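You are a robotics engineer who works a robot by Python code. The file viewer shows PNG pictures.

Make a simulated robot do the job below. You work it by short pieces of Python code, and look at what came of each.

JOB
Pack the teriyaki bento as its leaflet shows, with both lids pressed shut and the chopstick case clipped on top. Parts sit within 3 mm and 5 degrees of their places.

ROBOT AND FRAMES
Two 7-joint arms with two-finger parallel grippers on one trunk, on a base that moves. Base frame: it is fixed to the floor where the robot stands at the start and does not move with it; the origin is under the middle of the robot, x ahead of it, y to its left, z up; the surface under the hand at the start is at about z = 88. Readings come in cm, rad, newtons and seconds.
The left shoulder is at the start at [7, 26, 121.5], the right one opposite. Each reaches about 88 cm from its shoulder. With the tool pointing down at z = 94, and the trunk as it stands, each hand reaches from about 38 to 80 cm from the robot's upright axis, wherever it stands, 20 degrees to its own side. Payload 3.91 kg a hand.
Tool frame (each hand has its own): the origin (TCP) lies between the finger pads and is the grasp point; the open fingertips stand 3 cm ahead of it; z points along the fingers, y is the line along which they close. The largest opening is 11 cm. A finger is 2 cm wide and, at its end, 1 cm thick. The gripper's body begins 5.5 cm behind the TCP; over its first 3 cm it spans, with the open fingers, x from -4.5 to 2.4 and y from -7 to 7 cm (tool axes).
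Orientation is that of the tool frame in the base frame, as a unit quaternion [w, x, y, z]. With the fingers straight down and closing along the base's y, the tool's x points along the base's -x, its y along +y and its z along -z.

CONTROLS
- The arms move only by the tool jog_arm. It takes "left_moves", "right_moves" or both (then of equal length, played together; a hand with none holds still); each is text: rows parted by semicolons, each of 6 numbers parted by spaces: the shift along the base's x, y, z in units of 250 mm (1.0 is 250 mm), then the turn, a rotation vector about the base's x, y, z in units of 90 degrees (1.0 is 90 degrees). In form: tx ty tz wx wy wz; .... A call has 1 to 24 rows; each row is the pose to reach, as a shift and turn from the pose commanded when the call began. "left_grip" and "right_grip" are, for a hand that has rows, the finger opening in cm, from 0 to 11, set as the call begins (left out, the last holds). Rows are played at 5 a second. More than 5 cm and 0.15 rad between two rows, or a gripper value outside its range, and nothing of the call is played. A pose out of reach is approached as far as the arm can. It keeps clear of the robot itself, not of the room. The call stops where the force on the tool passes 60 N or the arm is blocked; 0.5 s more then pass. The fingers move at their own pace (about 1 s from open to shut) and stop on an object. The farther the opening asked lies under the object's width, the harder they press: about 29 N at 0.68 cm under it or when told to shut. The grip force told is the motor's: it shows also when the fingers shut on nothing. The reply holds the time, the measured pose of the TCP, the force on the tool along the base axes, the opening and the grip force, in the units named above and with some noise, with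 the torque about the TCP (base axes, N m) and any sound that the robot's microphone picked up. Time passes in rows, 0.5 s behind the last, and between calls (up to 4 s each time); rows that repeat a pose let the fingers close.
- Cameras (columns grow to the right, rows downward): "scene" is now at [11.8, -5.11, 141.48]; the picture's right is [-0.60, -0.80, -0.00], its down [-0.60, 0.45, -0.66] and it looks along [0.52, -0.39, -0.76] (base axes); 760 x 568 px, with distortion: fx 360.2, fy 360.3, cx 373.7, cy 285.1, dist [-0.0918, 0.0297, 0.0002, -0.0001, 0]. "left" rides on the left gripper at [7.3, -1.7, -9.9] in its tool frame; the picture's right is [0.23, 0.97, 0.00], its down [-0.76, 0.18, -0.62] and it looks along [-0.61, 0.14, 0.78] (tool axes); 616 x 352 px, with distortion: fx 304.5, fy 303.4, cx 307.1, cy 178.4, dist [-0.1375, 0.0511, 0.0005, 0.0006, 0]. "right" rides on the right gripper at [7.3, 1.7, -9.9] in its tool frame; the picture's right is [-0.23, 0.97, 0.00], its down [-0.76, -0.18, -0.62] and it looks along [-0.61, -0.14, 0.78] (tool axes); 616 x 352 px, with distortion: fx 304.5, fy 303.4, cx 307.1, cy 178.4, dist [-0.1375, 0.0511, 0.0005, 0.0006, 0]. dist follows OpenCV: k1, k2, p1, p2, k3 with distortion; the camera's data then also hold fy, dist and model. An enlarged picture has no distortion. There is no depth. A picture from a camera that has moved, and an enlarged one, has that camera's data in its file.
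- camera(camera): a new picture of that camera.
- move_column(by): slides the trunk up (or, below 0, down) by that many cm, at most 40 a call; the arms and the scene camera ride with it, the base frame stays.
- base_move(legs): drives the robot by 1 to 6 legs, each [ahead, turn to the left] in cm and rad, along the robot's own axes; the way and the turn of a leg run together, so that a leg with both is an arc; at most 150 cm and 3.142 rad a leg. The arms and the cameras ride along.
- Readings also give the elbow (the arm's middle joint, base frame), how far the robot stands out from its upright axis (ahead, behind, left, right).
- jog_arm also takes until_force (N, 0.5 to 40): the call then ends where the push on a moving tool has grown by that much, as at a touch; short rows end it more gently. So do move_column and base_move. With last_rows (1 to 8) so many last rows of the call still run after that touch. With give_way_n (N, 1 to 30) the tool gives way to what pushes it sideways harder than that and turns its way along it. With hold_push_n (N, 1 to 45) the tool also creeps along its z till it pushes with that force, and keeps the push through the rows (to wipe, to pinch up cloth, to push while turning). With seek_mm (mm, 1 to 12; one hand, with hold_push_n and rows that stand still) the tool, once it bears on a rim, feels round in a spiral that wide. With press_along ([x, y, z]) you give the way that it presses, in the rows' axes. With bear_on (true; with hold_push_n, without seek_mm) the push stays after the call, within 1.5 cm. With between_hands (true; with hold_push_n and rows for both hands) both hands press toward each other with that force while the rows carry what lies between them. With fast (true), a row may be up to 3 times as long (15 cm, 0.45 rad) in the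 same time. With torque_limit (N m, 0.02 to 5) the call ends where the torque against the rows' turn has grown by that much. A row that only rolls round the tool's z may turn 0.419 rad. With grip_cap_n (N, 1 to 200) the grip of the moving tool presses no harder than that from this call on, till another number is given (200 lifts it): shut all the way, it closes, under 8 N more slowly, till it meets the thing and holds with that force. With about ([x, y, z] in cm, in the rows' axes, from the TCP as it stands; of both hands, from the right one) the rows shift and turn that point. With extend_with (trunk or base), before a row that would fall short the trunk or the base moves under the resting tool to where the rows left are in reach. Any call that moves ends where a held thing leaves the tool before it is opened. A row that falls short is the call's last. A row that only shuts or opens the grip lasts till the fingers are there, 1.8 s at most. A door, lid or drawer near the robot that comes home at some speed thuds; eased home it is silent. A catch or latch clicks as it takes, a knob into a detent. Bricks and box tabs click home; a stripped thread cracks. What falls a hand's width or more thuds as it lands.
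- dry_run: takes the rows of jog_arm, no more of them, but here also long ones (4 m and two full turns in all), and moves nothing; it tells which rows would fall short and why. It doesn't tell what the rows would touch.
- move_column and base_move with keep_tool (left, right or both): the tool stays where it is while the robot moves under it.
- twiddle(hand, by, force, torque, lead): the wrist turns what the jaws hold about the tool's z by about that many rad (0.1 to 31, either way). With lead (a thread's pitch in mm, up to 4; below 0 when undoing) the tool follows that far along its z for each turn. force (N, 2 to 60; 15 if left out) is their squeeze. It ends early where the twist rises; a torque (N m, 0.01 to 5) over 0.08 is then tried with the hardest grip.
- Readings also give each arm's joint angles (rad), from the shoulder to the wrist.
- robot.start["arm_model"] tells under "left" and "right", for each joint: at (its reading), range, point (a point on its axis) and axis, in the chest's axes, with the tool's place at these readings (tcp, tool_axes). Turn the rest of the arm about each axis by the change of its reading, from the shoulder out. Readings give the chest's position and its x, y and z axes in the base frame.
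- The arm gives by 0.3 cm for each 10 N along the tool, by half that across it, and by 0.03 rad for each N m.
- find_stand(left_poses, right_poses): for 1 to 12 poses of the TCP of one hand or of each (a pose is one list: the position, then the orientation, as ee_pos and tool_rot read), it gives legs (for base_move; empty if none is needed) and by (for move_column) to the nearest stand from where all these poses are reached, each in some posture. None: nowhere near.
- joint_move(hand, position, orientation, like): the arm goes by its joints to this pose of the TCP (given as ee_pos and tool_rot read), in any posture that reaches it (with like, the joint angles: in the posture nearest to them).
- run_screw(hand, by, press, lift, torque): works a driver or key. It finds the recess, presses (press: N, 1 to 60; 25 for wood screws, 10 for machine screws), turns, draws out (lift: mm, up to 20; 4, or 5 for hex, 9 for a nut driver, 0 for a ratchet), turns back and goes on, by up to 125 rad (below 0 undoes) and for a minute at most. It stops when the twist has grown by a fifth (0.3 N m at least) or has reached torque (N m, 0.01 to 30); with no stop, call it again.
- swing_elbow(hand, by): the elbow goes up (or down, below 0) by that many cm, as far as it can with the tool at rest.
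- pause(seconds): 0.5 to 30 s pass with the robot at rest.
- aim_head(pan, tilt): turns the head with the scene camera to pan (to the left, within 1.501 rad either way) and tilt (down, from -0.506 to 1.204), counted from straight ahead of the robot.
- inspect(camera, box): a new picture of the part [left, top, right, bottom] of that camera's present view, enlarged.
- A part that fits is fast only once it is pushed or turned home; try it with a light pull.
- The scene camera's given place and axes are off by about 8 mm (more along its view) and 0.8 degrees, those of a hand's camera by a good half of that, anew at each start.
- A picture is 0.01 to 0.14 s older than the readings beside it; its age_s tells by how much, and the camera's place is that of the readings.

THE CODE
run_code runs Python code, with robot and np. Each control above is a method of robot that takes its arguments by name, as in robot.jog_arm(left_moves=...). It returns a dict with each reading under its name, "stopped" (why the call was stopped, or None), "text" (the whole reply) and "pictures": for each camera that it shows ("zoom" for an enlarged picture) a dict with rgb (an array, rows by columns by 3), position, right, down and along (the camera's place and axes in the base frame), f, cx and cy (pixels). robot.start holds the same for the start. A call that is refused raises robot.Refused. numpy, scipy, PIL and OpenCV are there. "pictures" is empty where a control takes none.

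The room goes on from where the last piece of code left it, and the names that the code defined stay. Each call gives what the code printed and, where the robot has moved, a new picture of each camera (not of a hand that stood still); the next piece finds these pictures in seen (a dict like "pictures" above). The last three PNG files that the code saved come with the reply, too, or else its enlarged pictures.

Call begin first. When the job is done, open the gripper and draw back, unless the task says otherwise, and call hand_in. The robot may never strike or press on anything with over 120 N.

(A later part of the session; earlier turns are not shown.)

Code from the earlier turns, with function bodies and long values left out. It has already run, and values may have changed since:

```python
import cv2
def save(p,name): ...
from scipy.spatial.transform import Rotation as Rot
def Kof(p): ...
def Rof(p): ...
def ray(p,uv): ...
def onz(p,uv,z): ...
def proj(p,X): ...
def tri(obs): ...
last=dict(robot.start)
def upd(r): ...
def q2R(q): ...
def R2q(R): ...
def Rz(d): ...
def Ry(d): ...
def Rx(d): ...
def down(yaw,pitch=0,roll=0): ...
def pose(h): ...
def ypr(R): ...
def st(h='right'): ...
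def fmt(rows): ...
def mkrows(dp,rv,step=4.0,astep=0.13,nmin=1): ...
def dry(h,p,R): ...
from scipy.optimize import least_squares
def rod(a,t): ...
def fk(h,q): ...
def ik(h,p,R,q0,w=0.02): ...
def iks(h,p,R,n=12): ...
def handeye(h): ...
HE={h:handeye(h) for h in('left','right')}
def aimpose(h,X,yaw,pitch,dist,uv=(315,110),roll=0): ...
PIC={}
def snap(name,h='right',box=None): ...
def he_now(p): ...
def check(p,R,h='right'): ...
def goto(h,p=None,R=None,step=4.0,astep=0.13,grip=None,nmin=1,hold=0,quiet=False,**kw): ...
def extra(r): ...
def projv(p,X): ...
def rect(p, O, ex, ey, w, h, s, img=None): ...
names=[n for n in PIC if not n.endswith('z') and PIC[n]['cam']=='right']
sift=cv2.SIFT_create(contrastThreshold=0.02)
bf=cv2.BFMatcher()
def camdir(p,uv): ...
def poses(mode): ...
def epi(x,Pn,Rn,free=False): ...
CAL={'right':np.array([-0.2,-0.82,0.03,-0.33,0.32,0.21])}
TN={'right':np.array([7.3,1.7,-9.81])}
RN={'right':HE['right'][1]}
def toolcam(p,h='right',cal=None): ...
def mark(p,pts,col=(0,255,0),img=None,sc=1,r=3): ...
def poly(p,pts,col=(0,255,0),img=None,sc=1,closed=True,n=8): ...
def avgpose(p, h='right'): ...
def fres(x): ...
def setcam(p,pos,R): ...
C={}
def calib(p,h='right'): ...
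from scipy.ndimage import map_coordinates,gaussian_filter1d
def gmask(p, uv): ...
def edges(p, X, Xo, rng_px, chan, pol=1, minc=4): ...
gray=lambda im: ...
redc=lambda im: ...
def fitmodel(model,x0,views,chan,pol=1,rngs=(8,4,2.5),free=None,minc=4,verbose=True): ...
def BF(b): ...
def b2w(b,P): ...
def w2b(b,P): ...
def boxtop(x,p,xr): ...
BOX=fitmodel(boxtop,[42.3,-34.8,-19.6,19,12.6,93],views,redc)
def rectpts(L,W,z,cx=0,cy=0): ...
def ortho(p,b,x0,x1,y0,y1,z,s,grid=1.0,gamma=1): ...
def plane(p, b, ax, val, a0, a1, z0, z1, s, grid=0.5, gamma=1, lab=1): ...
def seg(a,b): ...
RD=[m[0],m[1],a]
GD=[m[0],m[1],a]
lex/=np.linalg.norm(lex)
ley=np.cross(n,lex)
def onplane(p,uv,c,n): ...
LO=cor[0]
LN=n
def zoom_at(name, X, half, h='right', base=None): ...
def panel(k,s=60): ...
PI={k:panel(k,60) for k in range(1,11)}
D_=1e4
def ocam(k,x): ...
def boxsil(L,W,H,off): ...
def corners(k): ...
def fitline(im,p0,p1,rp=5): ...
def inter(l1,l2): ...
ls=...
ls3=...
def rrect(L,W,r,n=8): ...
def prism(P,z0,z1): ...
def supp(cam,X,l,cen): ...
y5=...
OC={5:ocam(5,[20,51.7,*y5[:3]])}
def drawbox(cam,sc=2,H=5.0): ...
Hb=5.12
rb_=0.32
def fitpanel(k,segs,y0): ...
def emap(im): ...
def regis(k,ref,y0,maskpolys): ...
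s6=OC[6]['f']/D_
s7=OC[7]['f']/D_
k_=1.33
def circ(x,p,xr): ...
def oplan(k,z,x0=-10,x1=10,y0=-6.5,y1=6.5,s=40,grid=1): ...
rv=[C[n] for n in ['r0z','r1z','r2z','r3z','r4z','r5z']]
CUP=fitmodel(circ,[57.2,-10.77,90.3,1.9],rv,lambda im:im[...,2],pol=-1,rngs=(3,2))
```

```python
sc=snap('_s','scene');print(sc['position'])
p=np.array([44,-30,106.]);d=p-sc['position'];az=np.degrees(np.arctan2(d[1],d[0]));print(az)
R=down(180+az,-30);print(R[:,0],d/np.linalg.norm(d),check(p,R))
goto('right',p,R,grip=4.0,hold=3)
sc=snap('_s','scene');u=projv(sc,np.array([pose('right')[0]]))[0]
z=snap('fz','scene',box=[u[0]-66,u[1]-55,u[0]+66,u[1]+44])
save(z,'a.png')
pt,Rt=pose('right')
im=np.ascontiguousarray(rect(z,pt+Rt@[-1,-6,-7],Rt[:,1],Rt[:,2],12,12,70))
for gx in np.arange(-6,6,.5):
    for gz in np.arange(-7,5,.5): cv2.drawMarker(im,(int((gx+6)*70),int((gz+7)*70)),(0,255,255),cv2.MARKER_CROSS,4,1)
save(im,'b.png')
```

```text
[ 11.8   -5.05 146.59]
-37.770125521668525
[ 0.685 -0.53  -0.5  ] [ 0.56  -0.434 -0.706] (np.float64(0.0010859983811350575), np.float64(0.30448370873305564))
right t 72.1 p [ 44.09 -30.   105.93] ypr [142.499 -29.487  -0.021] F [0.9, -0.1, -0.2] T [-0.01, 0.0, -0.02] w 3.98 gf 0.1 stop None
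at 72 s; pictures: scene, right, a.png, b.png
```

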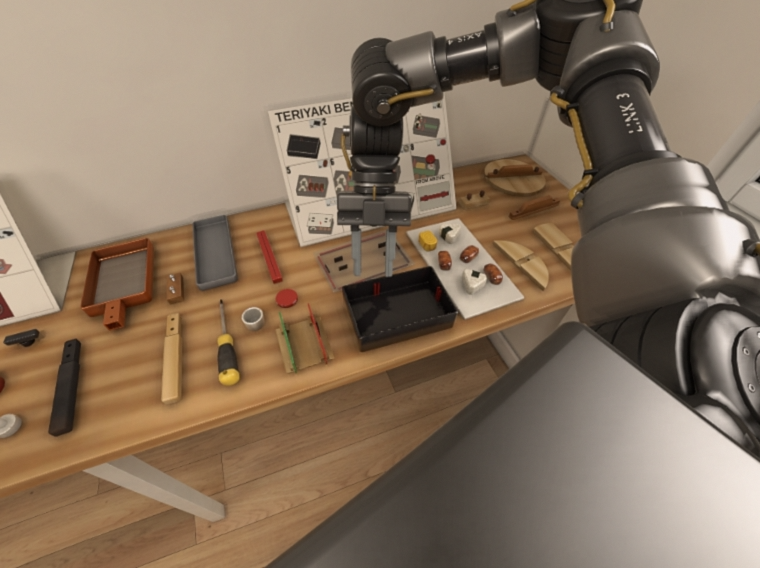

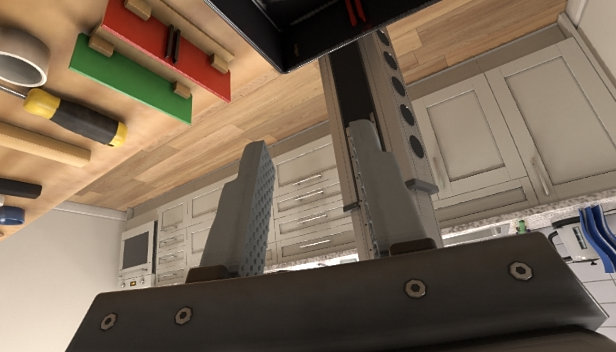

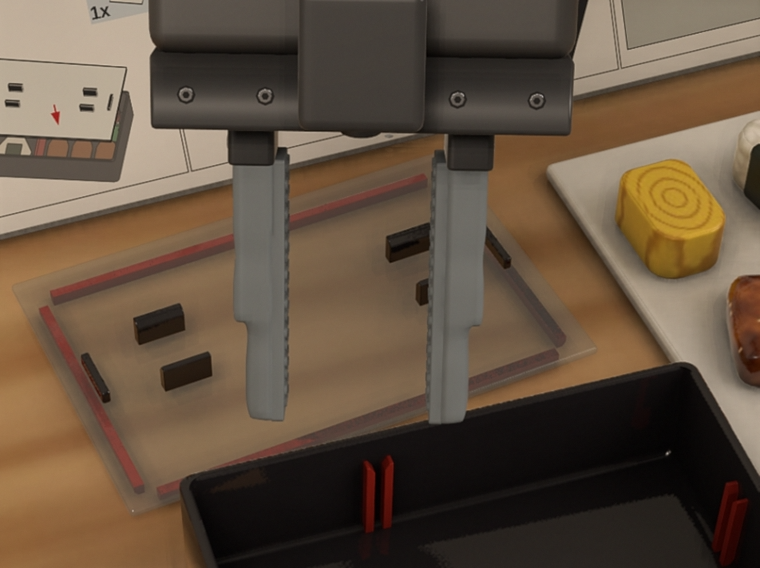

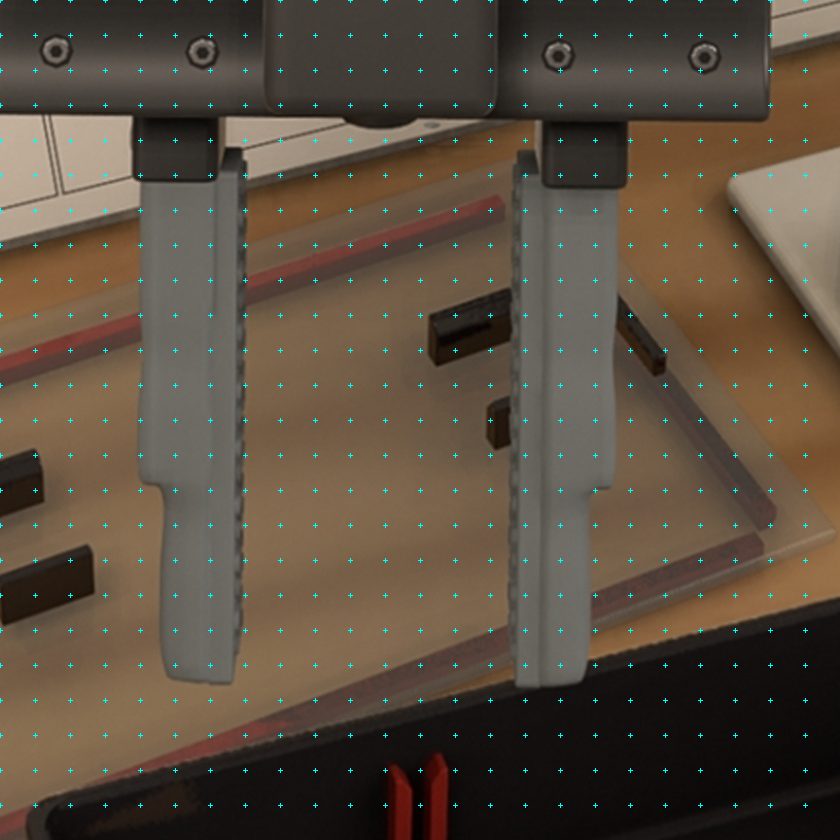

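```python
def look(name='_b',h='right'):
    p=snap(name,h);C[name]=calib(p,h);return C[name]
def tool(h='right'): return look('_b',h)['tool']
g=b2w(RD,[0,-1.2,99]);Rg=down(180+RD[2])
goto('right',g+[0,0,3],Rg,grip=3.0,hold=2)
goto('right',g,Rg,hold=2)
def step(dp=(0,0,0),rv=(0,0,0),h='right',n=None,hold=2,grip=None,quiet=True,**kw):
    rows=mkrows(np.array(dp,float),np.array(rv,float),nmin=n or 1);rows+= [rows[-1]]*hold
    a={h+'_moves':fmt(rows)}
    if grip is not None: a[h+'_grip']=grip
    r=upd(robot.jog_arm(**a,**kw))
    if not quiet: st(h)
    extra(r);return r
def both():
    p=snap('_b');Rt2=Rof(p)@RN['right'].T;pt2=np.array(p['position'])-Rt2@TN['right']
    q=np.array(last['right_joint angles']);f=fk('right',q)
    return p['tcp'][0],pt2,ypr(p['tcp'][1]),ypr(Rt2),f[0]+last['chest position']
cum=np.zeros(3)
for d in [(0,0,0),(0,0,0),(.05,0,0),(.05,0,0),(.1,0,0),(0,.1,0),(0,.3,0),(0,0,-.3),(0,0,-1),(0,0,-1),(-.2,-.4,2.3),(0,0,0)]:
    step(d);cum+=d;a=both();print(cum,a[0]-cum-g,a[1]-cum-g,a[2],a[3],a[4]-cum-g)
```

```text
right t 73.8 p [ 45.12 -18.67 101.91] ypr [164.015  -0.227   0.032] F [0.0, 0.4, 0.1] T [0.01, 0.01, -0.01] w 3.01 gf 0.1 stop None
right t 74.8 p [ 45.44 -18.54  99.17] ypr [164.015  -0.227   0.032] F [-0.1, -0.4, 0.2] T [0.02, -0.01, 0.01] w 3.01 gf 0.1 stop None
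[0. 0. 0.] [0.137 0.104 0.15 ] [0.272 0.07  0.121] [163.902  -0.34    0.048] [163.938  -0.386   0.021] [ 0.169 -0.001  0.149]
[0. 0. 0.] [ 0.147  0.114 -0.01 ] [0.291 0.06  0.112] [163.902  -0.34    0.048] [163.938  -0.393   0.021] [ 0.189 -0.011  0.149]
[0.05 0.   0.  ] [ 0.117  0.114 -0.03 ] [0.261 0.07  0.092] [163.902  -0.34    0.048] [163.936  -0.393   0.023] [ 0.146 -0.003  0.08 ]
[0.1 0.  0. ] [ 0.167 -0.016  0.01 ] [0.215 0.095 0.02 ] [164.015  -0.341   0.048] [163.879  -0.316   0.071] [ 0.18  -0.07   0.096]
[0.2 0.  0. ] [ 0.057 -0.016  0.01 ] [0.117 0.097 0.019] [163.902  -0.34    0.048] [163.869  -0.308   0.066] [ 0.08  -0.06   0.096]
[0.2 0.1 0. ] [0.117 0.054 0.09 ] [0.09  0.028 0.112] [163.902  -0.34    0.048] [163.879  -0.31   -0.006] [ 0.079 -0.018  0.039]
[0.2 0.4 0. ] [ 0.107 -0.006  0.14 ] [ 0.25  -0.006  0.046] [163.902  -0.34    0.048] [163.909  -0.28    0.049] [ 0.064 -0.047 -0.005]
[ 0.2  0.4 -0.3] [0.167 0.034 0.   ] [ 0.216  0.015 -0.027] [163.902  -0.34    0.048] [163.939  -0.314  -0.029] [0.134 0.066 0.035]
[ 0.2  0.4 -1.3] [-0.003 -0.176  0.17 ] [ 0.197 -0.013  0.119] [163.902  -0.34    0.048] [163.983  -0.218   0.018] [0.047 0.01  0.047]
[ 0.2  0.4 -2.3] [ 0.097 -0.006  0.12 ] [0.146 0.077 0.06 ] [164.015  -0.341   0.048] [164.072  -0.306   0.043] [ 0.035 -0.022  0.021]
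[0. 0. 0.] [0.117 0.054 0.1  ] [ 0.197 -0.056 -0.044] [163.902  -0.34    0.048] [163.867  -0.267   0.013] [0.055 0.027 0.114]
[0. 0. 0.] [0.097 0.054 0.11 ] [ 0.177 -0.059 -0.036] [163.902  -0.34    0.048] [163.875  -0.258   0.02 ] [0.035 0.027 0.114]
at 84 s; pictures: scene, right
```

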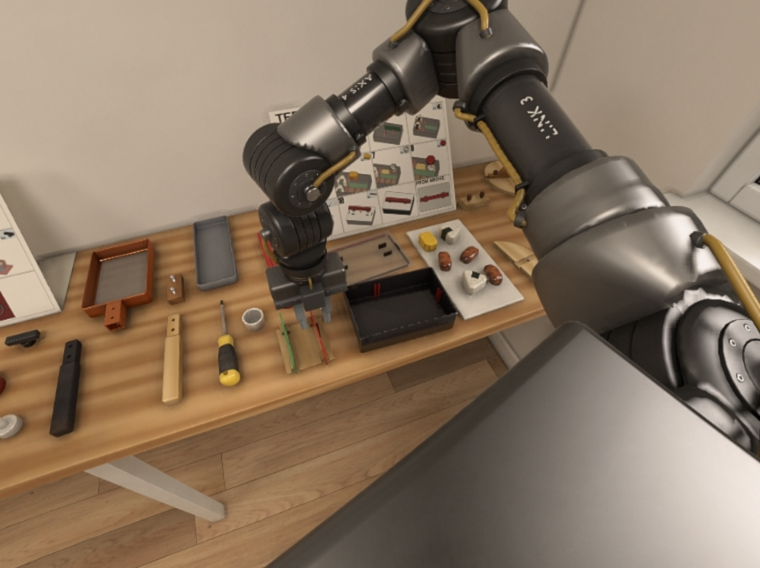

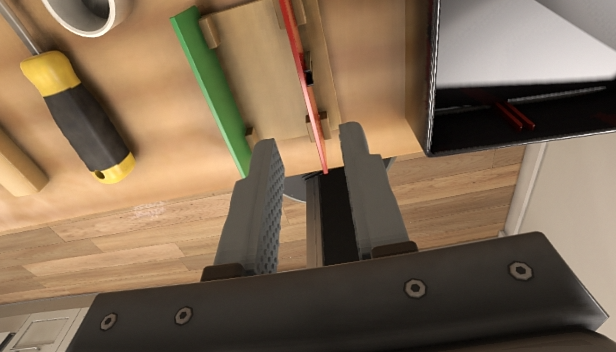

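```python
for i in range(4):
    pt,Rt=tool();rv=Rot.from_matrix(Rg@Rt.T).as_rotvec()
    step((0,0,0),rv);a=both();print(np.degrees(rv),a[0]-g,a[1]-g,a[2],a[3],ypr(fk('right',np.array(last['right_joint angles']))[1]))
```

```text
[-0.05  -0.297  0.157] [0.137 0.104 0.21 ] [0.206 0.139 0.058] [164.016   0.145   0.211] [163.989   0.139   0.205] [163.988   0.166   0.165]
[0.239 0.079 0.043] [0.137 0.094 0.21 ] [0.219 0.131 0.057] [164.016   0.145   0.211] [163.994   0.154   0.188] [163.988   0.166   0.165]
[0.233 0.089 0.041] [0.077 0.294 0.09 ] [ 0.169  0.074 -0.03 ] [163.902  -0.08   -0.567] [164.012  -0.03   -0.464] [163.923  -0.11   -0.501]
[-0.511  0.089  0.089] [0.057 0.274 0.08 ] [0.088 0.097 0.077] [164.371  -0.211   0.145] [164.397  -0.355   0.015] [164.399  -0.35   -0.042]
at 86 s; pictures: scene
```

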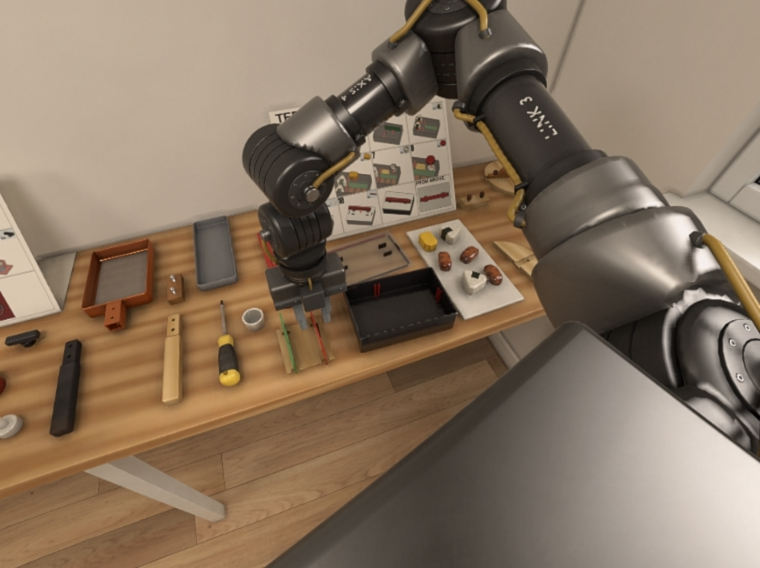

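```python
CMD={}
def jm(p,R,h='right'):
    r=upd(robot.joint_move(hand=h,position=[float(x) for x in p],orientation=R2q(R),like=last[h+'_joint angles']))
    CMD[h]=[np.array(p,float),R.copy()];extra(r);return r
def meas(h='right'):
    p=snap('_b',h);return avgpose(p,h)
def err(h='right'):
    pt,Rt=meas(h);return pt-CMD[h][0],np.degrees(Rot.from_matrix(Rt@CMD[h][1].T).as_rotvec())
def mv(p=None,R=None,h='right',step=4.0,astep=0.13,grip=None,nmin=1,hold=1,quiet=False,**kw):
    p0,Rc=CMD[h]
    p=p0.copy() if p is None else np.array(p,float);R=Rc.copy() if R is None else R
    dp=p-p0;rv=Rot.from_matrix(R@Rc.T).as_rotvec()
    rows=mkrows(dp,rv,step,astep,nmin)
    if len(rows)+hold>24:
        r=mv(p0+dp/2,Rot.from_rotvec(rv/2).as_matrix()@Rc,h,step,astep,grip,1,0,True,**kw)
        if r['stopped']: return r
        return mv(p,R,h,step,astep,None,1,hold,quiet,**kw)
    a={h+'_moves':fmt(rows+[rows[-1]]*hold)}
    if grip is not None: a[h+'_grip']=float(grip)
    r=upd(robot.jog_arm(**a,**kw));extra(r)
    if r['stopped'] or 'out of reach' in r['text']:
        pt,Rt=meas(h);CMD[h]=[pt,Rt];print('  CMD reset; stopped:',r['stopped'])
    else: CMD[h]=[p,R]
    if not quiet: rep(h)
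    return r
def rep(h='right'):
    pt,Rt=meas(h);F=last.get(h+'_mean force',last[h+'_contact_force'])
    print('t %.0f'%last['t'],'p',pt,'box',w2b(BOX,pt),'ypr',ypr(Rt),'e',pt-CMD[h][0],'F',F,'T',last[h+'_torque'],'w',last[h+'_grip_width'],'gf',last[h+'_grasp_force'])
def upd(r):
    for h in('left','right'): last.pop(h+'_mean force',None)
    for k,v in r.items():
        if k!='pictures': last[k]=v
    return r
jm(g+[0,0,2],Rg);rep()
for d in [(0,0,-2),(1,0,0),(0,1,0),(-1,-1,0),(0,0,2),(0,0,-2)]:
    mv(CMD['right'][0]+d,hold=2)
```

```text
t 87 p [ 45.429 -18.672 101.013] box [-16.348  -2.336 101.013] ypr [163.898   0.201   0.164] e [0.077 0.001 0.013] F [-1.3, 0.5, 0.0] T [-0.02, -0.01, 0.01] w 3.01 gf 0.1
t 88 p [ 45.339 -18.612  98.955] box [-16.376  -2.442  98.955] ypr [163.965   0.142   0.173] e [-0.014  0.062 -0.045] F [-0.01, -0.1, -0.2] T [0.02, -0.01, 0.01] w 3.01 gf 0.1
t 89 p [ 46.316 -18.562  98.819] box [-16.743  -1.535  98.819] ypr [163.991   0.054   0.2  ] e [-0.037  0.112 -0.181] F [0.58, -0.14, -0.14] T [-0.02, 0.01, 0.01] w 3.01 gf 0.0
t 90 p [ 46.3   -17.601  98.845] box [-17.646  -1.864  98.845] ypr [163.859   0.14    0.2  ] e [-0.053  0.073 -0.155] F [-0.08, 0.13, 0.03] T [0.01, 0.02, -0.03] w 3.01 gf 0.0
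t 91 p [ 45.363 -18.595  98.961] box [-16.4    -2.424  98.961] ypr [163.979   0.127   0.214] e [ 0.011  0.079 -0.039] F [0.1, -0.38, -0.15] T [0.01, -0.01, 0.03] w 3.01 gf 0.0
t 92 p [ 45.348 -18.853 100.998] box [-16.151  -2.353 100.998] ypr [163.944   0.09    0.231] e [-0.004 -0.18  -0.002] F [-0.23, -0.17, -0.05] T [-0.03, 0.02, 0.0] w 3.01 gf 0.0
t 92 p [ 45.317 -18.677  99.15 ] box [-16.307  -2.441  99.15 ] ypr [164.007   0.109   0.152] e [-0.036 -0.003  0.15 ] F [-0.23, 0.07, -0.3] T [-0.01, 0.04, 0.0] w 3.01 gf 0.1
at 93 s; pictures: scene
```

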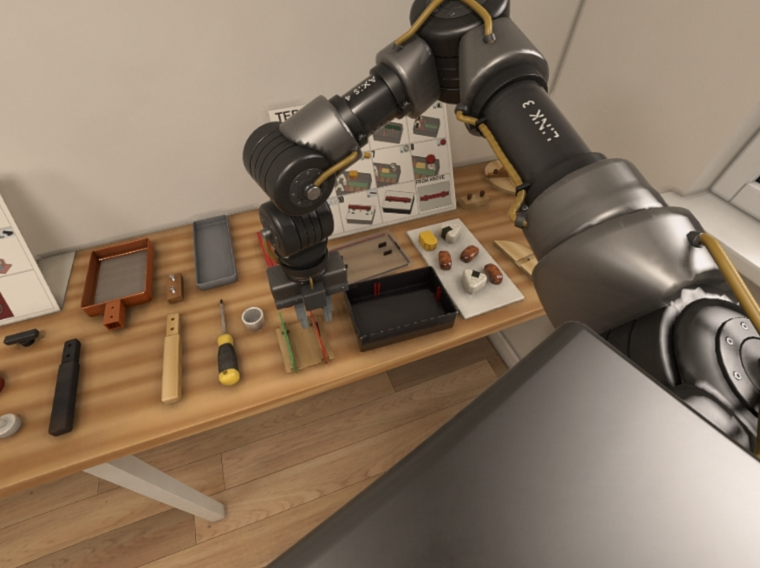

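```python
g=b2w(RD,[0,-1.2,93.2])
mv(g+[0,0,2.5],grip=2.0)
mv(g,until_force=4,hold=2)
c=look()
z=zoom_at('z',b2w(RD,[0,-0.5,91.9]),150)
im=poly(z,b2w(RD,rectpts(.3,11.95,91.9)))
save(im,'a.png')
```

```text
t 93 p [ 45.346 -18.766  95.667] box [-16.233  -2.385  95.667] ypr [163.984   0.114   0.221] e [-0.007 -0.092 -0.033] F [0.3, -0.1, 0.6] T [0.01, -0.02, -0.02] w 1.95 gf 0.2
t 95 p [ 45.322 -18.603  93.141] box [-16.379  -2.46   93.141] ypr [163.894   0.169   0.208] e [-0.03   0.071 -0.059] F [0.12, -0.3, 0.24] T [-0.02, -0.01, 0.0] w 1.95 gf 0.0
at 95 s; pictures: scene, right, a.png
```

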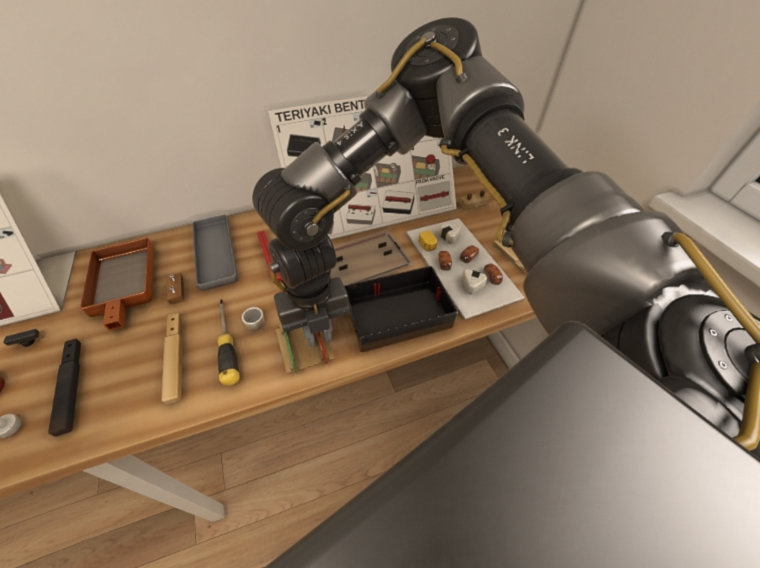

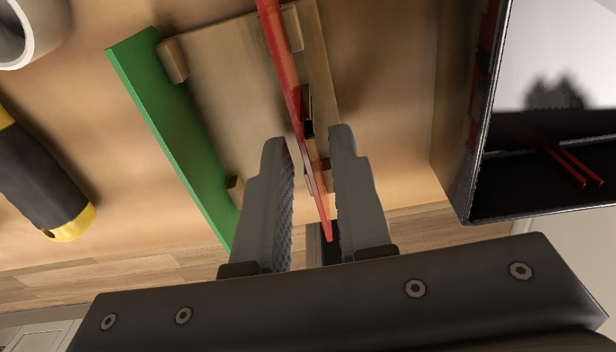

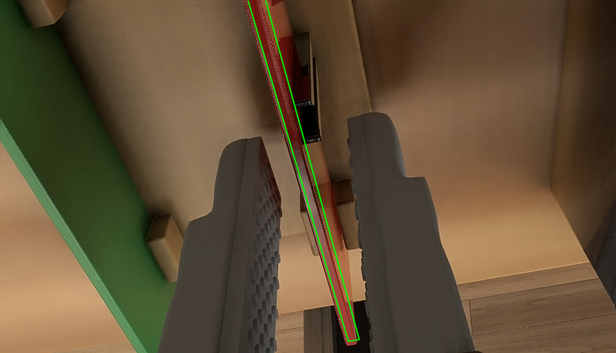

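```python
mv(grip=0,hold=6,grip_cap_n=20)
TG=meas()
mv(CMD['right'][0]+[0,0,1.5],nmin=3,until_force=6)
mv(CMD['right'][0]+[0,0,6],nmin=3,hold=2)
```

```text
t 97 p [ 45.396 -18.627  93.07 ] box [-16.381  -2.383  93.07 ] ypr [163.914   0.172   0.218] e [ 0.043  0.047 -0.13 ] F [-0.05, -0.2, 0.42] T [-0.02, -0.01, 0.01] w 0.18 gf 18.0
t 98 p [ 45.367 -18.687  94.596] box [-16.314  -2.391  94.596] ypr [164.002   0.068   0.218] e [ 0.014 -0.013 -0.104] F [-0.4, 0.3, -0.1] T [0.01, -0.02, -0.01] w 0.23 gf 15.3
t 100 p [ 45.289 -18.699 100.667] box [-16.278  -2.46  100.667] ypr [163.963   0.053   0.263] e [-0.063 -0.025 -0.033] F [-0.15, -0.52, 0.43] T [-0.01, 0.01, -0.01] w 0.23 gf 15.4
at 100 s; pictures: scene, right
```

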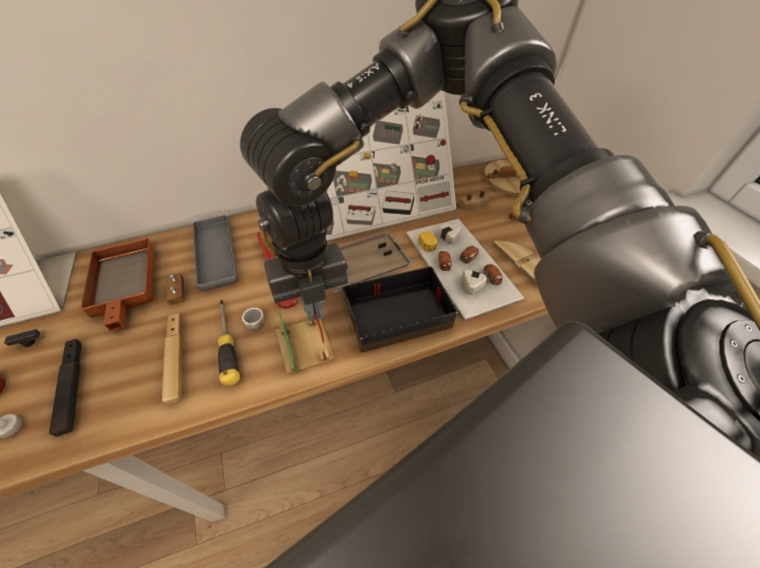

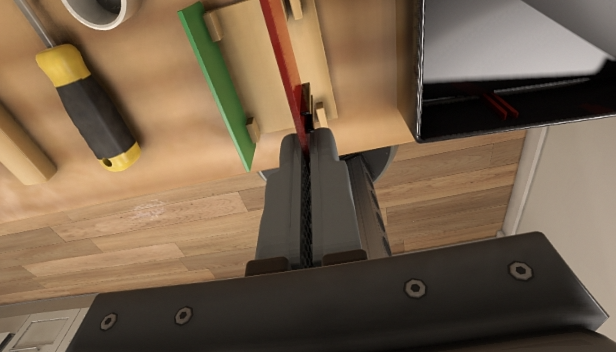

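```python
def recttop(x,p,xr,allsides=True):
    L,W,zt=x[3:6];c=w2b(xr,p['position']);X=[];Tt=[];Oo=[]
    for ax,sg in((0,1),(0,-1),(1,1),(1,-1)):
        if not allsides and sg*c[ax]>xr[3+ax]/2-0.3: continue
        n=np.zeros(3);n[ax]=sg;t=np.zeros(3);t[1-ax]=1
        for s in np.linspace(-.44,.44,24):
            P=n*x[3+ax]/2+t*s*x[4-ax]+[0,0,zt];X.append(P);Tt.append(P+.1*t);Oo.append(P+.1*n)
    return b2w(x,X),b2w(x,Tt),b2w(x,Oo)
# 3D points from the survey, for PnP
sb=snap('sb','scene')
zs=[snap('sz%d'%i,'scene',box=b) for i,b in enumerate([[400,205,530,305],[335,170,465,265],[205,285,335,385],[335,260,470,360]])]
P3=[]
for n in names:
    pass
def siftmatch(ps,ph,O,ex,ey,w,h,s):
    a=rect(ps,O,ex,ey,w,h,s);b=rect(ph,O,ex,ey,w,h,s)
    ka,da=sift.detectAndCompute(cv2.cvtColor(a,cv2.COLOR_RGB2GRAY),None);kb,db=sift.detectAndCompute(cv2.cvtColor(b,cv2.COLOR_RGB2GRAY),None)
    out=[]
    if da is None or db is None or len(db)<2: return out
    for m1,m2 in bf.knnMatch(da,db,k=2):
        A=np.array(ka[m1.queryIdx].pt)/s;B=np.array(kb[m1.trainIdx].pt)/s
        if m1.distance<.8*m2.distance and np.linalg.norm(A-B)<2.5 and ka[m1.queryIdx].size<20:
            out.append((projv(ps,np.array([O+A[0]*ex+A[1]*ey]))[0],projv(ph,np.array([O+B[0]*ex+B[1]*ey]))[0]))
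    return out
SM=[]
o,M=BF(BOX)
for n in ['f0z','f1z','f2z','f3z','f4z','f5z']:
    SM+=[(zs[0],C[n],a,b) for a,b in siftmatch(zs[0],C[n],b2w(BOX,[10,23,91.1]),M[0],-M[1],16,26,30)]
for n in ['L6','L7','L8','L9','L10','s0','s1','f0','f2']:
    SM+=[(zs[1],C[n],a,b) for a,b in siftmatch(zs[1],C[n],LO+20*ley,lex,-ley,42,20,24)]
print(len(SM))
def scal0(p,x):
    R=Rof(p);return setcam(p,np.array(p['position'])+R@x[:3],R@Rot.from_rotvec(x[3:]/57.3).as_matrix())
def f(x):
    r=[]
    for ps,ph,a,b in SM:
        q=scal0(ps,x);va_=ray(q,a)[0];vb_=ray(ph,b)[0];n=np.cross(va_,vb_);r.append((np.array(ph['position'])-q['position'])@n/np.linalg.norm(n)/0.03)
    r=np.array(r);return np.r_[np.sign(r)*np.sqrt(np.log1p(r*r)),x/[.8,.8,1.2,.8,.8,.8]]
s_=least_squares(lambda x:f(x),np.zeros(6));print(s_.x,np.median(np.abs(s_.fun)))
CAL['scene']=s_.x
def scal(p): return scal0(p,CAL['scene'])
out=[]
for z in(zs[3],zs[2]):
    q=scal(z);im=poly(q,b2w(BOX,np.c_[rrect(BOX[3],BOX[4],.4),np.full(32,BOX[5])]))
    X=circ(CUP,dict(position=CUP[:3]+[0,0,9]),CUP)[0];poly(q,X,img=im);poly(q,b2w(GD,rectpts(.3,11.55,91.9)),(255,0,0),img=im)
    out.append(im)
save(np.hstack(out),'a.png')
```

```text
887
[-0.07  -0.482 -1.023 -0.756  0.685 -0.533] 0.7995915418143876
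at 100 s; pictures: a.png
```

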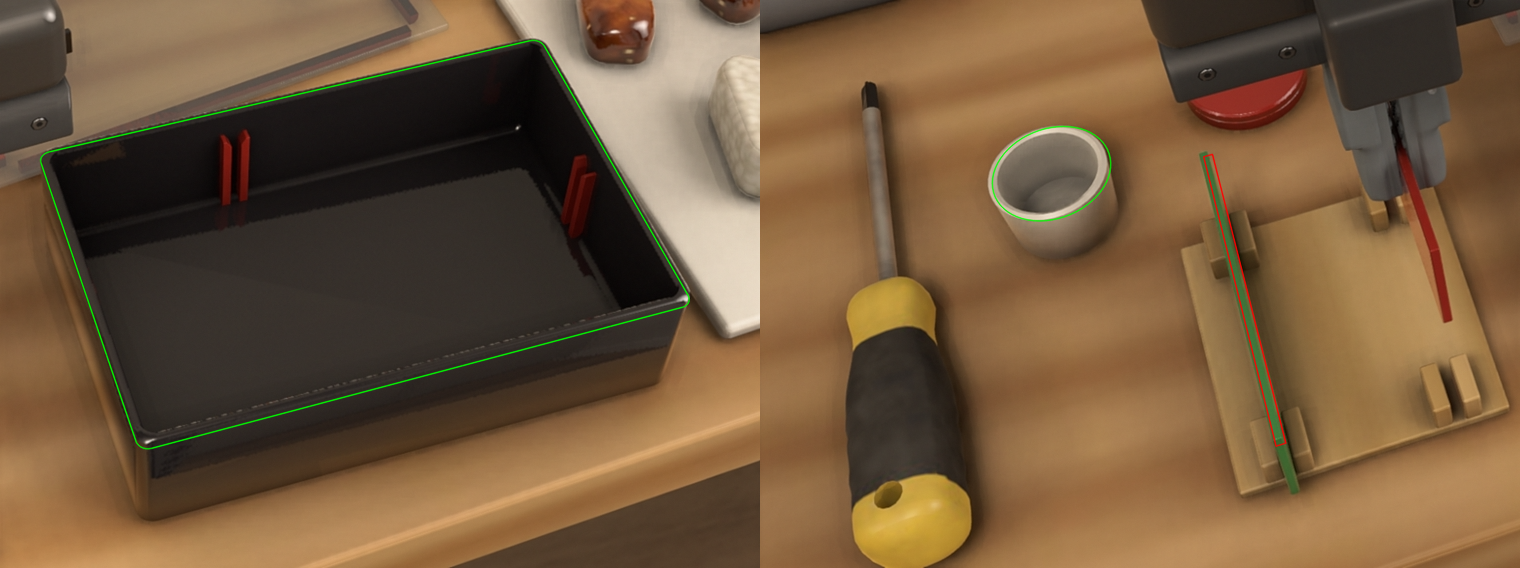

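```python
def boxpts(x0,x1,y0,y1,z0,z1): return np.array([[x,y,z] for x in(x0,x1) for y in(y0,y1) for z in(z0,z1)])
def mkmask(w,held=None):
    m=np.full((352,616),255,np.uint8);q=toolcam(PIC['s0'])
    cv2.fillPoly(m,[np.array([[55,352],[92,288],[545,228],[556,240],[616,310],[616,352]])],0)
    Ls=[]
    for s in(-1,1):
        Ls+=[boxpts(-1.15,1.15,s*(w/2-.15),s*(w/2+1.25),-5,3.1),boxpts(-1.5,1.5,s*(w/2-.15),s*(w/2+1.7),-5.5,.4)]
    if held is not None: Ls+=held
    for P in Ls:
        u=projv(q,P);u=u[np.abs(u[:,0])<5000]
        cv2.fillConvexPoly(m,cv2.convexHull(u.astype(np.int32)),0)
    return cv2.erode(m,np.ones((7,7),np.uint8))
def boxfit(held=None,zooms=True,b0=None,show=None):
    b0=BOX if b0 is None else b0
    c=look('bf');c['gm']=mkmask(last['right_grip_width'],held);V=[c]
    if zooms:
        for i,b in enumerate([[0,0,308,176],[308,0,616,176],[0,140,308,316],[308,140,616,316]]):
            z=calib(snap('_z',box=b));z['gm']=c['gm'];V.append(z)
    b=fitmodel(boxtop,b0,V,redc,free=[0,1,2],rngs=(9,5,3))
    if show:
        save(poly(c,b2w(b,np.c_[rrect(b[3],b[4],.4),np.full(32,b[5])]),sc=2),show)
    return b,c['tool']
# divider pose in the tool, from the grasp
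pt,Rt=TG
print('divider centre in tool',Rt.T@(b2w(RD,[0,0,91.9])-pt))
held=[boxpts(-5,7.4,-.3,.8,1.0,5.2)]
Rp=down(180+BOX[2])
mv(b2w(BOX,[-2.48,-1.2,100.6]),Rp,hold=2)
mv(b2w(BOX,[-2.48,-1.2,98.8]),Rp,hold=2)
b,(pt,Rt)=boxfit(held,show='a.png');print(w2b(b,pt),ypr(Rt)[0]-180-b[2])
z=zoom_at('z',b2w(BOX,[-2.48,0,94]),66,'scene')
im=poly(z,b2w(BOX,np.c_[rrect(BOX[3],BOX[4],.4),np.full(32,BOX[5])]))
poly(z,pt+np.array([[-4.78,-.15,1.2],[7.18,-.15,1.2],[7.18,-.15,4.95],[-4.78,-.15,4.95]])@Rt.T,(0,255,255),im)
save(im,'b.png')
```

```text
divider centre in tool [1.168 0.05  1.174]
t 101 p [ 42.112 -31.999 100.702] box [ -2.67   -1.107 100.702] ypr [160.986  -0.243   0.044] e [0.15  0.149 0.102] F [0.02, -0.38, 0.21] T [0.02, -0.02, -0.01] w 0.23 gf 15.3
t 102 p [ 42.105 -32.013  98.842] box [-2.655 -1.109 98.842] ypr [161.016  -0.278   0.029] e [0.143 0.135 0.042] F [0.36, 0.12, -0.47] T [0.02, 0.0, 0.03] w 0.23 gf 15.2
[ 42.245 -34.762 -19.215  19.365  12.786  92.738] n 121 med 0.21
[-2.55  -1.037 98.842] 0.2308353298170971
at 102 s; pictures: scene, right, a.png, b.png
```

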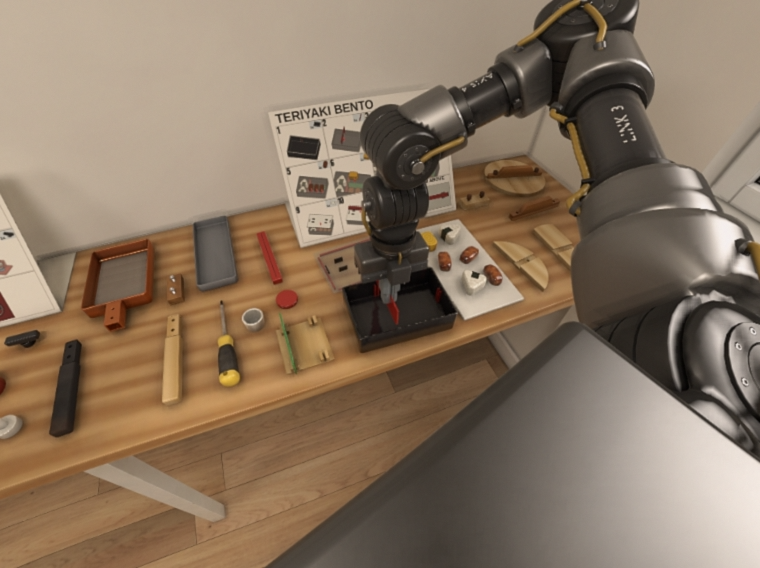

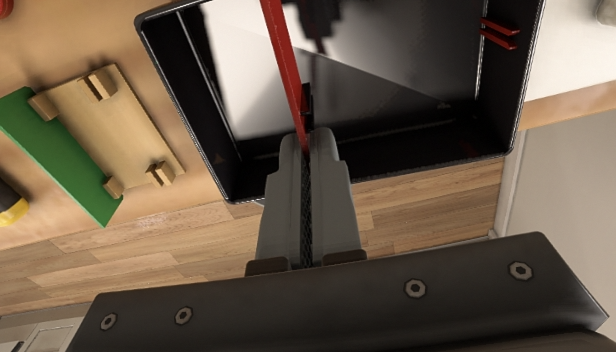

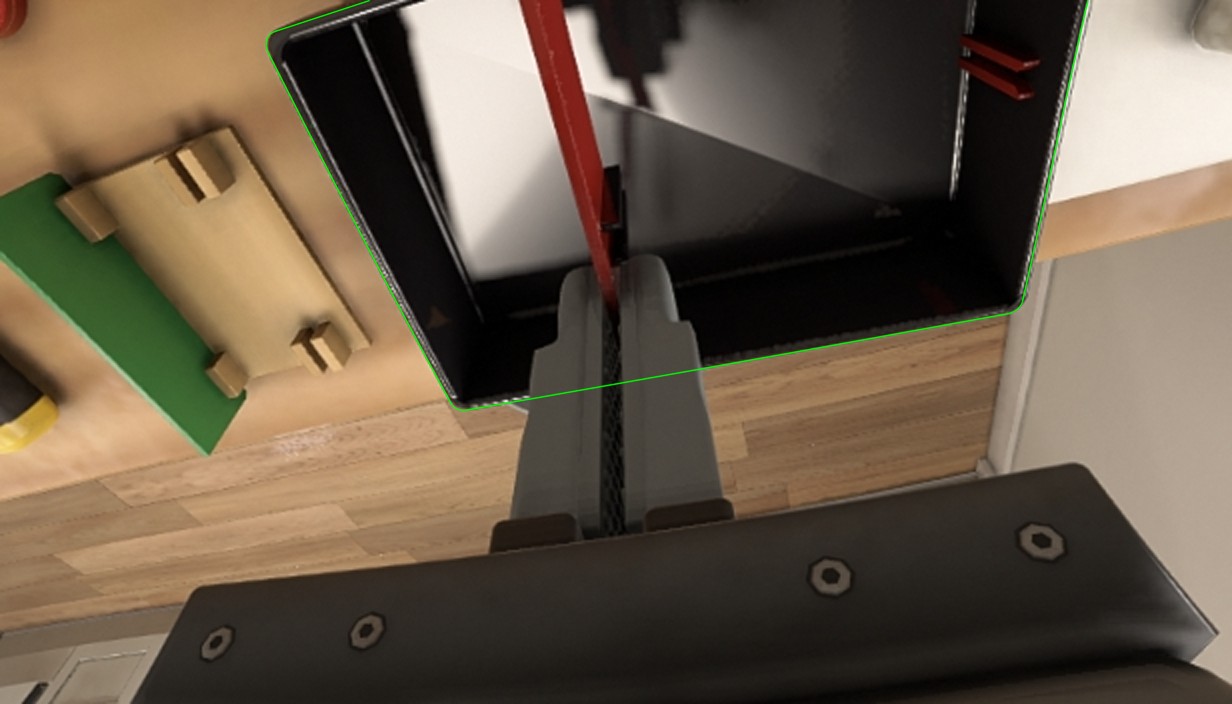

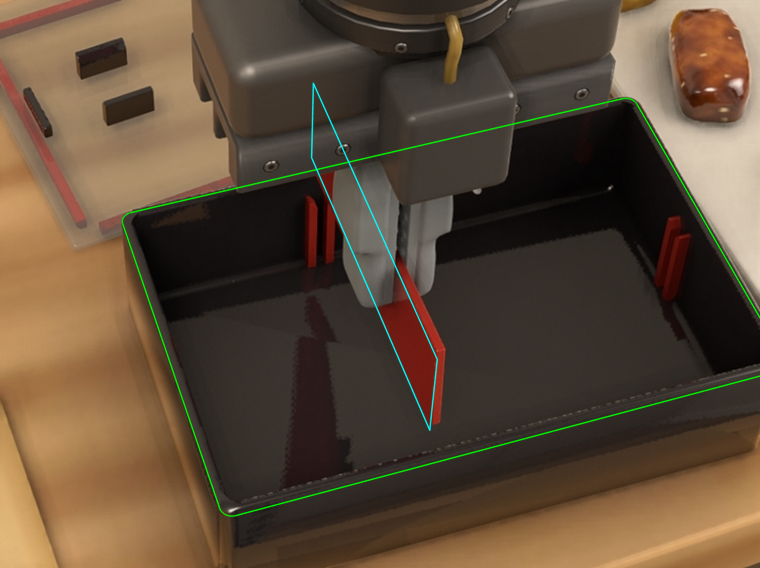

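```python
ch=np.array(last['chest position'])
Xv=b2w(BOX,[-1,0,92.5])
for yaw,pitch,dist in [(-122,-35,42),(-115,-35,42),(-105,-35,42),(-122,-25,42),(-122,-45,42)]:
    p,R=aimpose('left',Xv,yaw,pitch,dist,uv=(305,105))
    print(yaw,pitch,p,w2b(BOX,p),'cam',w2b(BOX,p+R@HE['left'][0]))
    for q,e,mg in iks('left',p-ch,R,8): print('   ',q,round(mg,2),fk('left',q)[2][3]+ch)
print(last['left_joint angles'],last['left_ee_pos'])
```

```text
-122 -35 [ 53.749 -11.976 109.694] [-25.4     3.332 109.694] cam [-37.003   4.314 113.694]
    [ 1.809 -0.093 -1.875  1.104 -0.873  0.803  0.927] 0.31 [ 43.447  19.504 134.512]
-115 -35 [ 50.989 -10.782 109.694] [-25.624   0.333 109.694] cam [-37.26   -0.106 113.694]
    [ 1.777  0.035 -1.752  1.371 -0.88   0.57   1.125] 0.44 [ 44.113  24.227 133.822]
-105 -35 [ 46.84   -9.679 109.694] [-25.308  -3.948 109.694] cam [-36.691  -6.4   113.694]
    [ 1.75   0.141 -1.668  1.678 -0.868  0.308  1.423] 0.54 [ 44.226  28.236 133.045]
-122 -25 [ 51.969 -14.824 113.692] [-22.126   2.583 113.692] cam [-32.881   3.371 119.634]
    [ 1.972 -0.227 -1.945  1.091 -0.894  0.837  1.042] 0.17 [ 40.664  14.644 139.714]
-122 -45 [ 55.133  -9.76  105.174] [-27.947   3.915 105.174] cam [-40.056   5.013 107.111]
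    [ 1.651 -0.014 -1.839  1.041 -0.834  0.848  0.798] 0.39 [ 44.619  22.459 128.831]
[2.278, 0.733, -1.611, 2.407, -1.461, 0.674, -3.011] [35.89, 25.01, 121.01]
at 102 s; pictures: none, as the robot has not moved
```

```python
pL,RL=aimpose('left',Xv,-115,-35,42,uv=(305,105))
pLpark=np.array([50,12,120.])
q,e,mg=ik('left',pLpark-ch,RL,np.array([1.777,0.035,-1.752,1.371,-0.88,0.57,1.125]));print(q,e,mg)
r=upd(robot.joint_move(hand='left',position=pLpark.tolist(),orientation=R2q(RL),like=q.tolist()));extra(r);st('left')
CMD['left']=[pLpark.copy(),RL.copy()]
TN['left']=np.array([7.3,-1.73,-9.8]);RN['left']=HE['left'][1];CAL['left']=np.zeros(6)
mv(pL,RL,h='left',quiet=True,hold=2);st('left')
```

```text
[ 2.055  0.559 -1.838  1.706 -0.967  0.827  0.997] 0.0005482815954505183 0.49886470243739944
left t 107.0 p [ 50.07  11.93 119.97] ypr [-115.124  -34.958    0.122] F [-0.1, 0.1, 0.7] T [0.01, 0.03, -0.04] w 11.01 gf 0.1 stop None
left t 109.0 p [ 51.07 -10.74 109.82] ypr [-115.34   -35.238    0.163] F [0.1, -0.9, 0.3] T [-0.03, 0.04, 0.03] w 11.01 gf 0.0 stop None
at 109 s; pictures: scene, left
```

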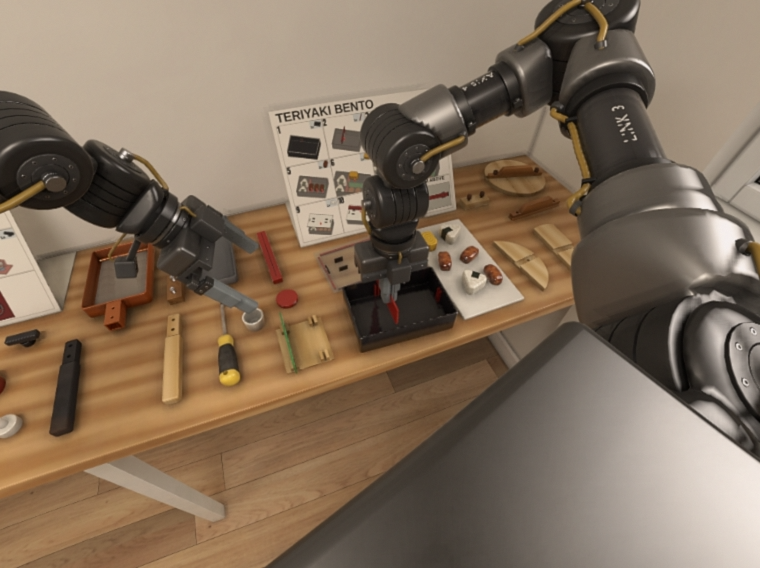

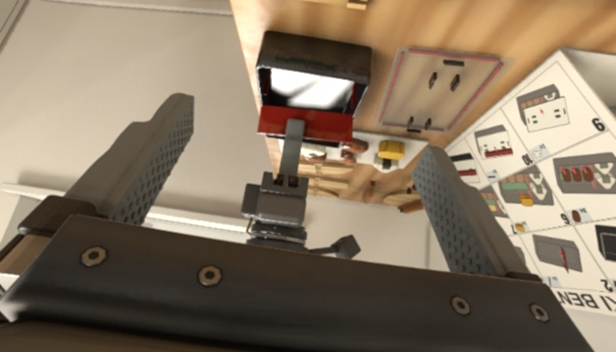

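```python
lb=snap('lb','left');
l1=snap('l1','left',box=[140,85,250,148]);l2=snap('l2','left',box=[375,135,485,198]);l3=snap('l3','left',box=[190,20,440,165]);l4=snap('l4','left',box=[440,50,616,220])
pe,Re=lb['tcp'];print(Re.T@(lb['position']-pe),Rot.from_matrix(RN['left'].T@Re.T@Rof(lb)).as_rotvec()*57.3)
save(np.vstack([np.hstack([l1['rgb'],l2['rgb']]),np.hstack([l3['rgb'],l4['rgb']])]),'a.png')
```

```text
[ 7.48  -1.803 -9.929] [ 0.245 -0.019 -0.056]
at 109 s; pictures: a.png
```

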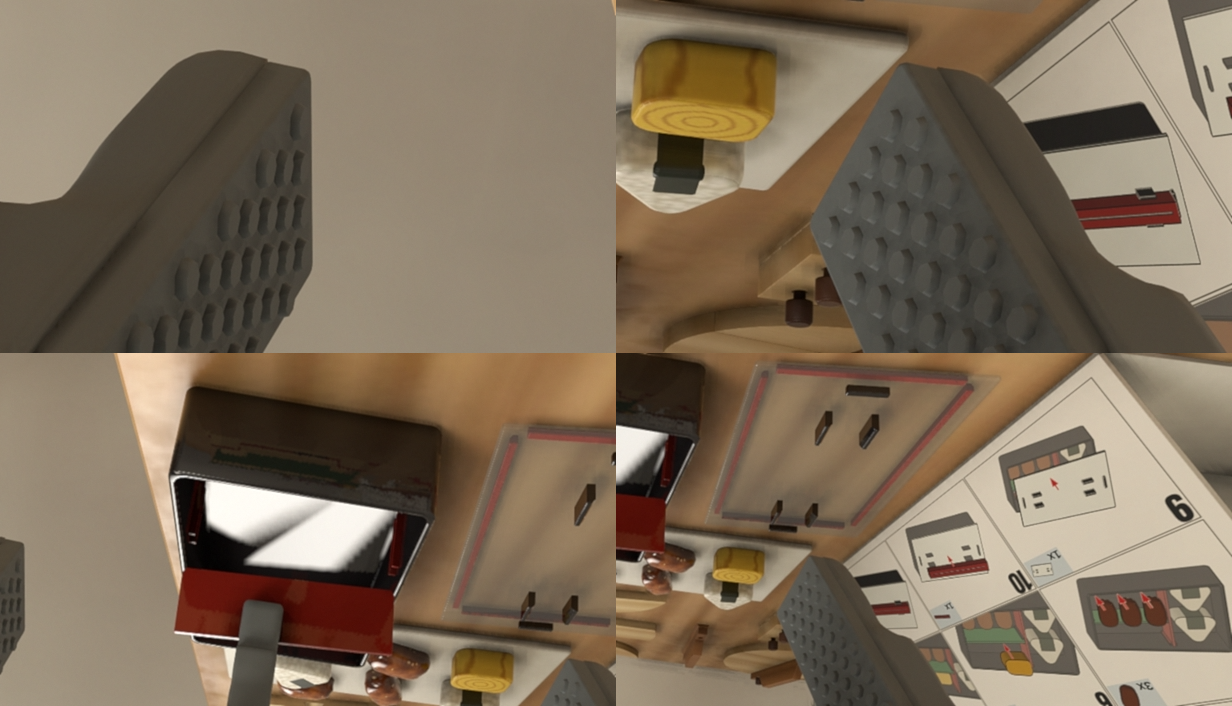

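```python
RN['left']=HE['left'][1]@Rot.from_rotvec(np.array([.12,-.01,-.03])/57.3).as_matrix();TN['left']=np.array([7.3,-1.72,-9.85])
wl=11.01
flobs=[(l1,[1,-wl/2,3],(310,70)),(l1,[-1,-wl/2,3],(312,270)),(l2,[1,wl/2,3],(286,63)),(l2,[-1,wl/2,3],(193,218))]
LM=[]
for n in ['L5','L6','L9','L10','s0','s1','s3']:
    LM+=[(l4,C[n],a,b) for a,b in siftmatch(calib(l4,'left'),C[n],LO+20*ley,lex,-ley,32,20,24)]
# fix: siftmatch returns pixels, so it is independent of the calibration
print(len(LM))
XL=np.array([onplane(ph,b,LO,LN) for ps,ph,a,b in LM]);UL=np.array([a for ps,ph,a,b in LM])
def lcal(p,x):
    CAL['left']=x;return calib(p,'left')
def boxsil3(b,p):
    # silhouette edges: top edges of far walls, bottom edges of near walls
    X,Tt,Oo=boxtop(b,p,b);return X,Tt,Oo
x=np.zeros(6)
for it in range(4):
    q=lcal(l3,x)
    X,Tt,Oo=boxtop(BOX,q,BOX);bx=w2b(BOX,X);k=(bx[:,0]<-4)|(bx[:,0]>9.5)
    X,Tt,Oo=X[k],Tt[k],Oo[k]
    idx,uv,nn=edges(q,X,(Tt,Oo),8,redc) if it>0 else (np.array([],int),np.zeros((0,2)),np.zeros((0,2)))
    def f(x):
        r1=np.concatenate([(projv(toolcam(p,'left',x),np.array([X_]))[0]-u)/5 for p,X_,u in flobs])
        r2=((projv(lcal(l4,x),XL)-UL)/1.5).ravel();r2=np.sign(r2)*np.sqrt(np.log1p(r2*r2))*.3
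        r3=((projv(lcal(l3,x),X[idx])-uv)*nn).sum(1)/.8 if len(idx) else np.zeros(0);r3=np.sign(r3)*np.sqrt(np.log1p(r3*r3))
        return np.r_[r1,r2,r3,x/.6]
    s_=least_squares(f,x);x=s_.x;print(x,len(idx),s_.fun[:8]*5,np.median(np.abs(projv(lcal(l4,x),XL)-UL)))
CAL['left']=x
q=calib(l3,'left');pt,Rt=meas()
im=poly(q,b2w(BOX,np.c_[rrect(BOX[3],BOX[4],.4),np.full(32,BOX[5])]),sc=2)
poly(q,pt+np.array([[-4.78,-.15,1.2],[7.18,-.15,1.2],[7.18,-.15,4.95],[-4.78,-.15,4.95]])@Rt.T,(0,255,255),im,2)
poly(q,pt+np.array([[-1,-1.15,-3],[1,-1.15,-3],[1,-1.15,3],[-1,-1.15,3]])@Rt.T,(255,255,0),im,2)
save(im[::-1,::-1],'a.png')
save(plane(q,BOX,0,-2.63-.07,-8,8,91,100,70),'b.png')
```

```text
594
[-0.242 -0.182  0.486  0.275  0.046 -0.224] 0 [ 4.14  -6.728  1.518  2.663 -1.253 -2.627 -4.837 11.599] 1.1593335528011153
[-0.218 -0.115  0.391  0.431 -0.083 -0.171] 37 [ 9.768 -5.829  6.998  2.126 -4.286 -4.99  -6.577  8.854] 1.2811491566285724
[-0.218 -0.114  0.387  0.433 -0.087 -0.172] 38 [10.019 -5.821  7.234  2.071 -4.396 -5.048 -6.649  8.765] 1.2814475707817223
[-0.218 -0.114  0.388  0.433 -0.086 -0.172] 38 [ 9.925 -5.831  7.146  2.086 -4.354 -5.033 -6.621  8.793] 1.28075514500307
at 109 s; pictures: a.png, b.png
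```

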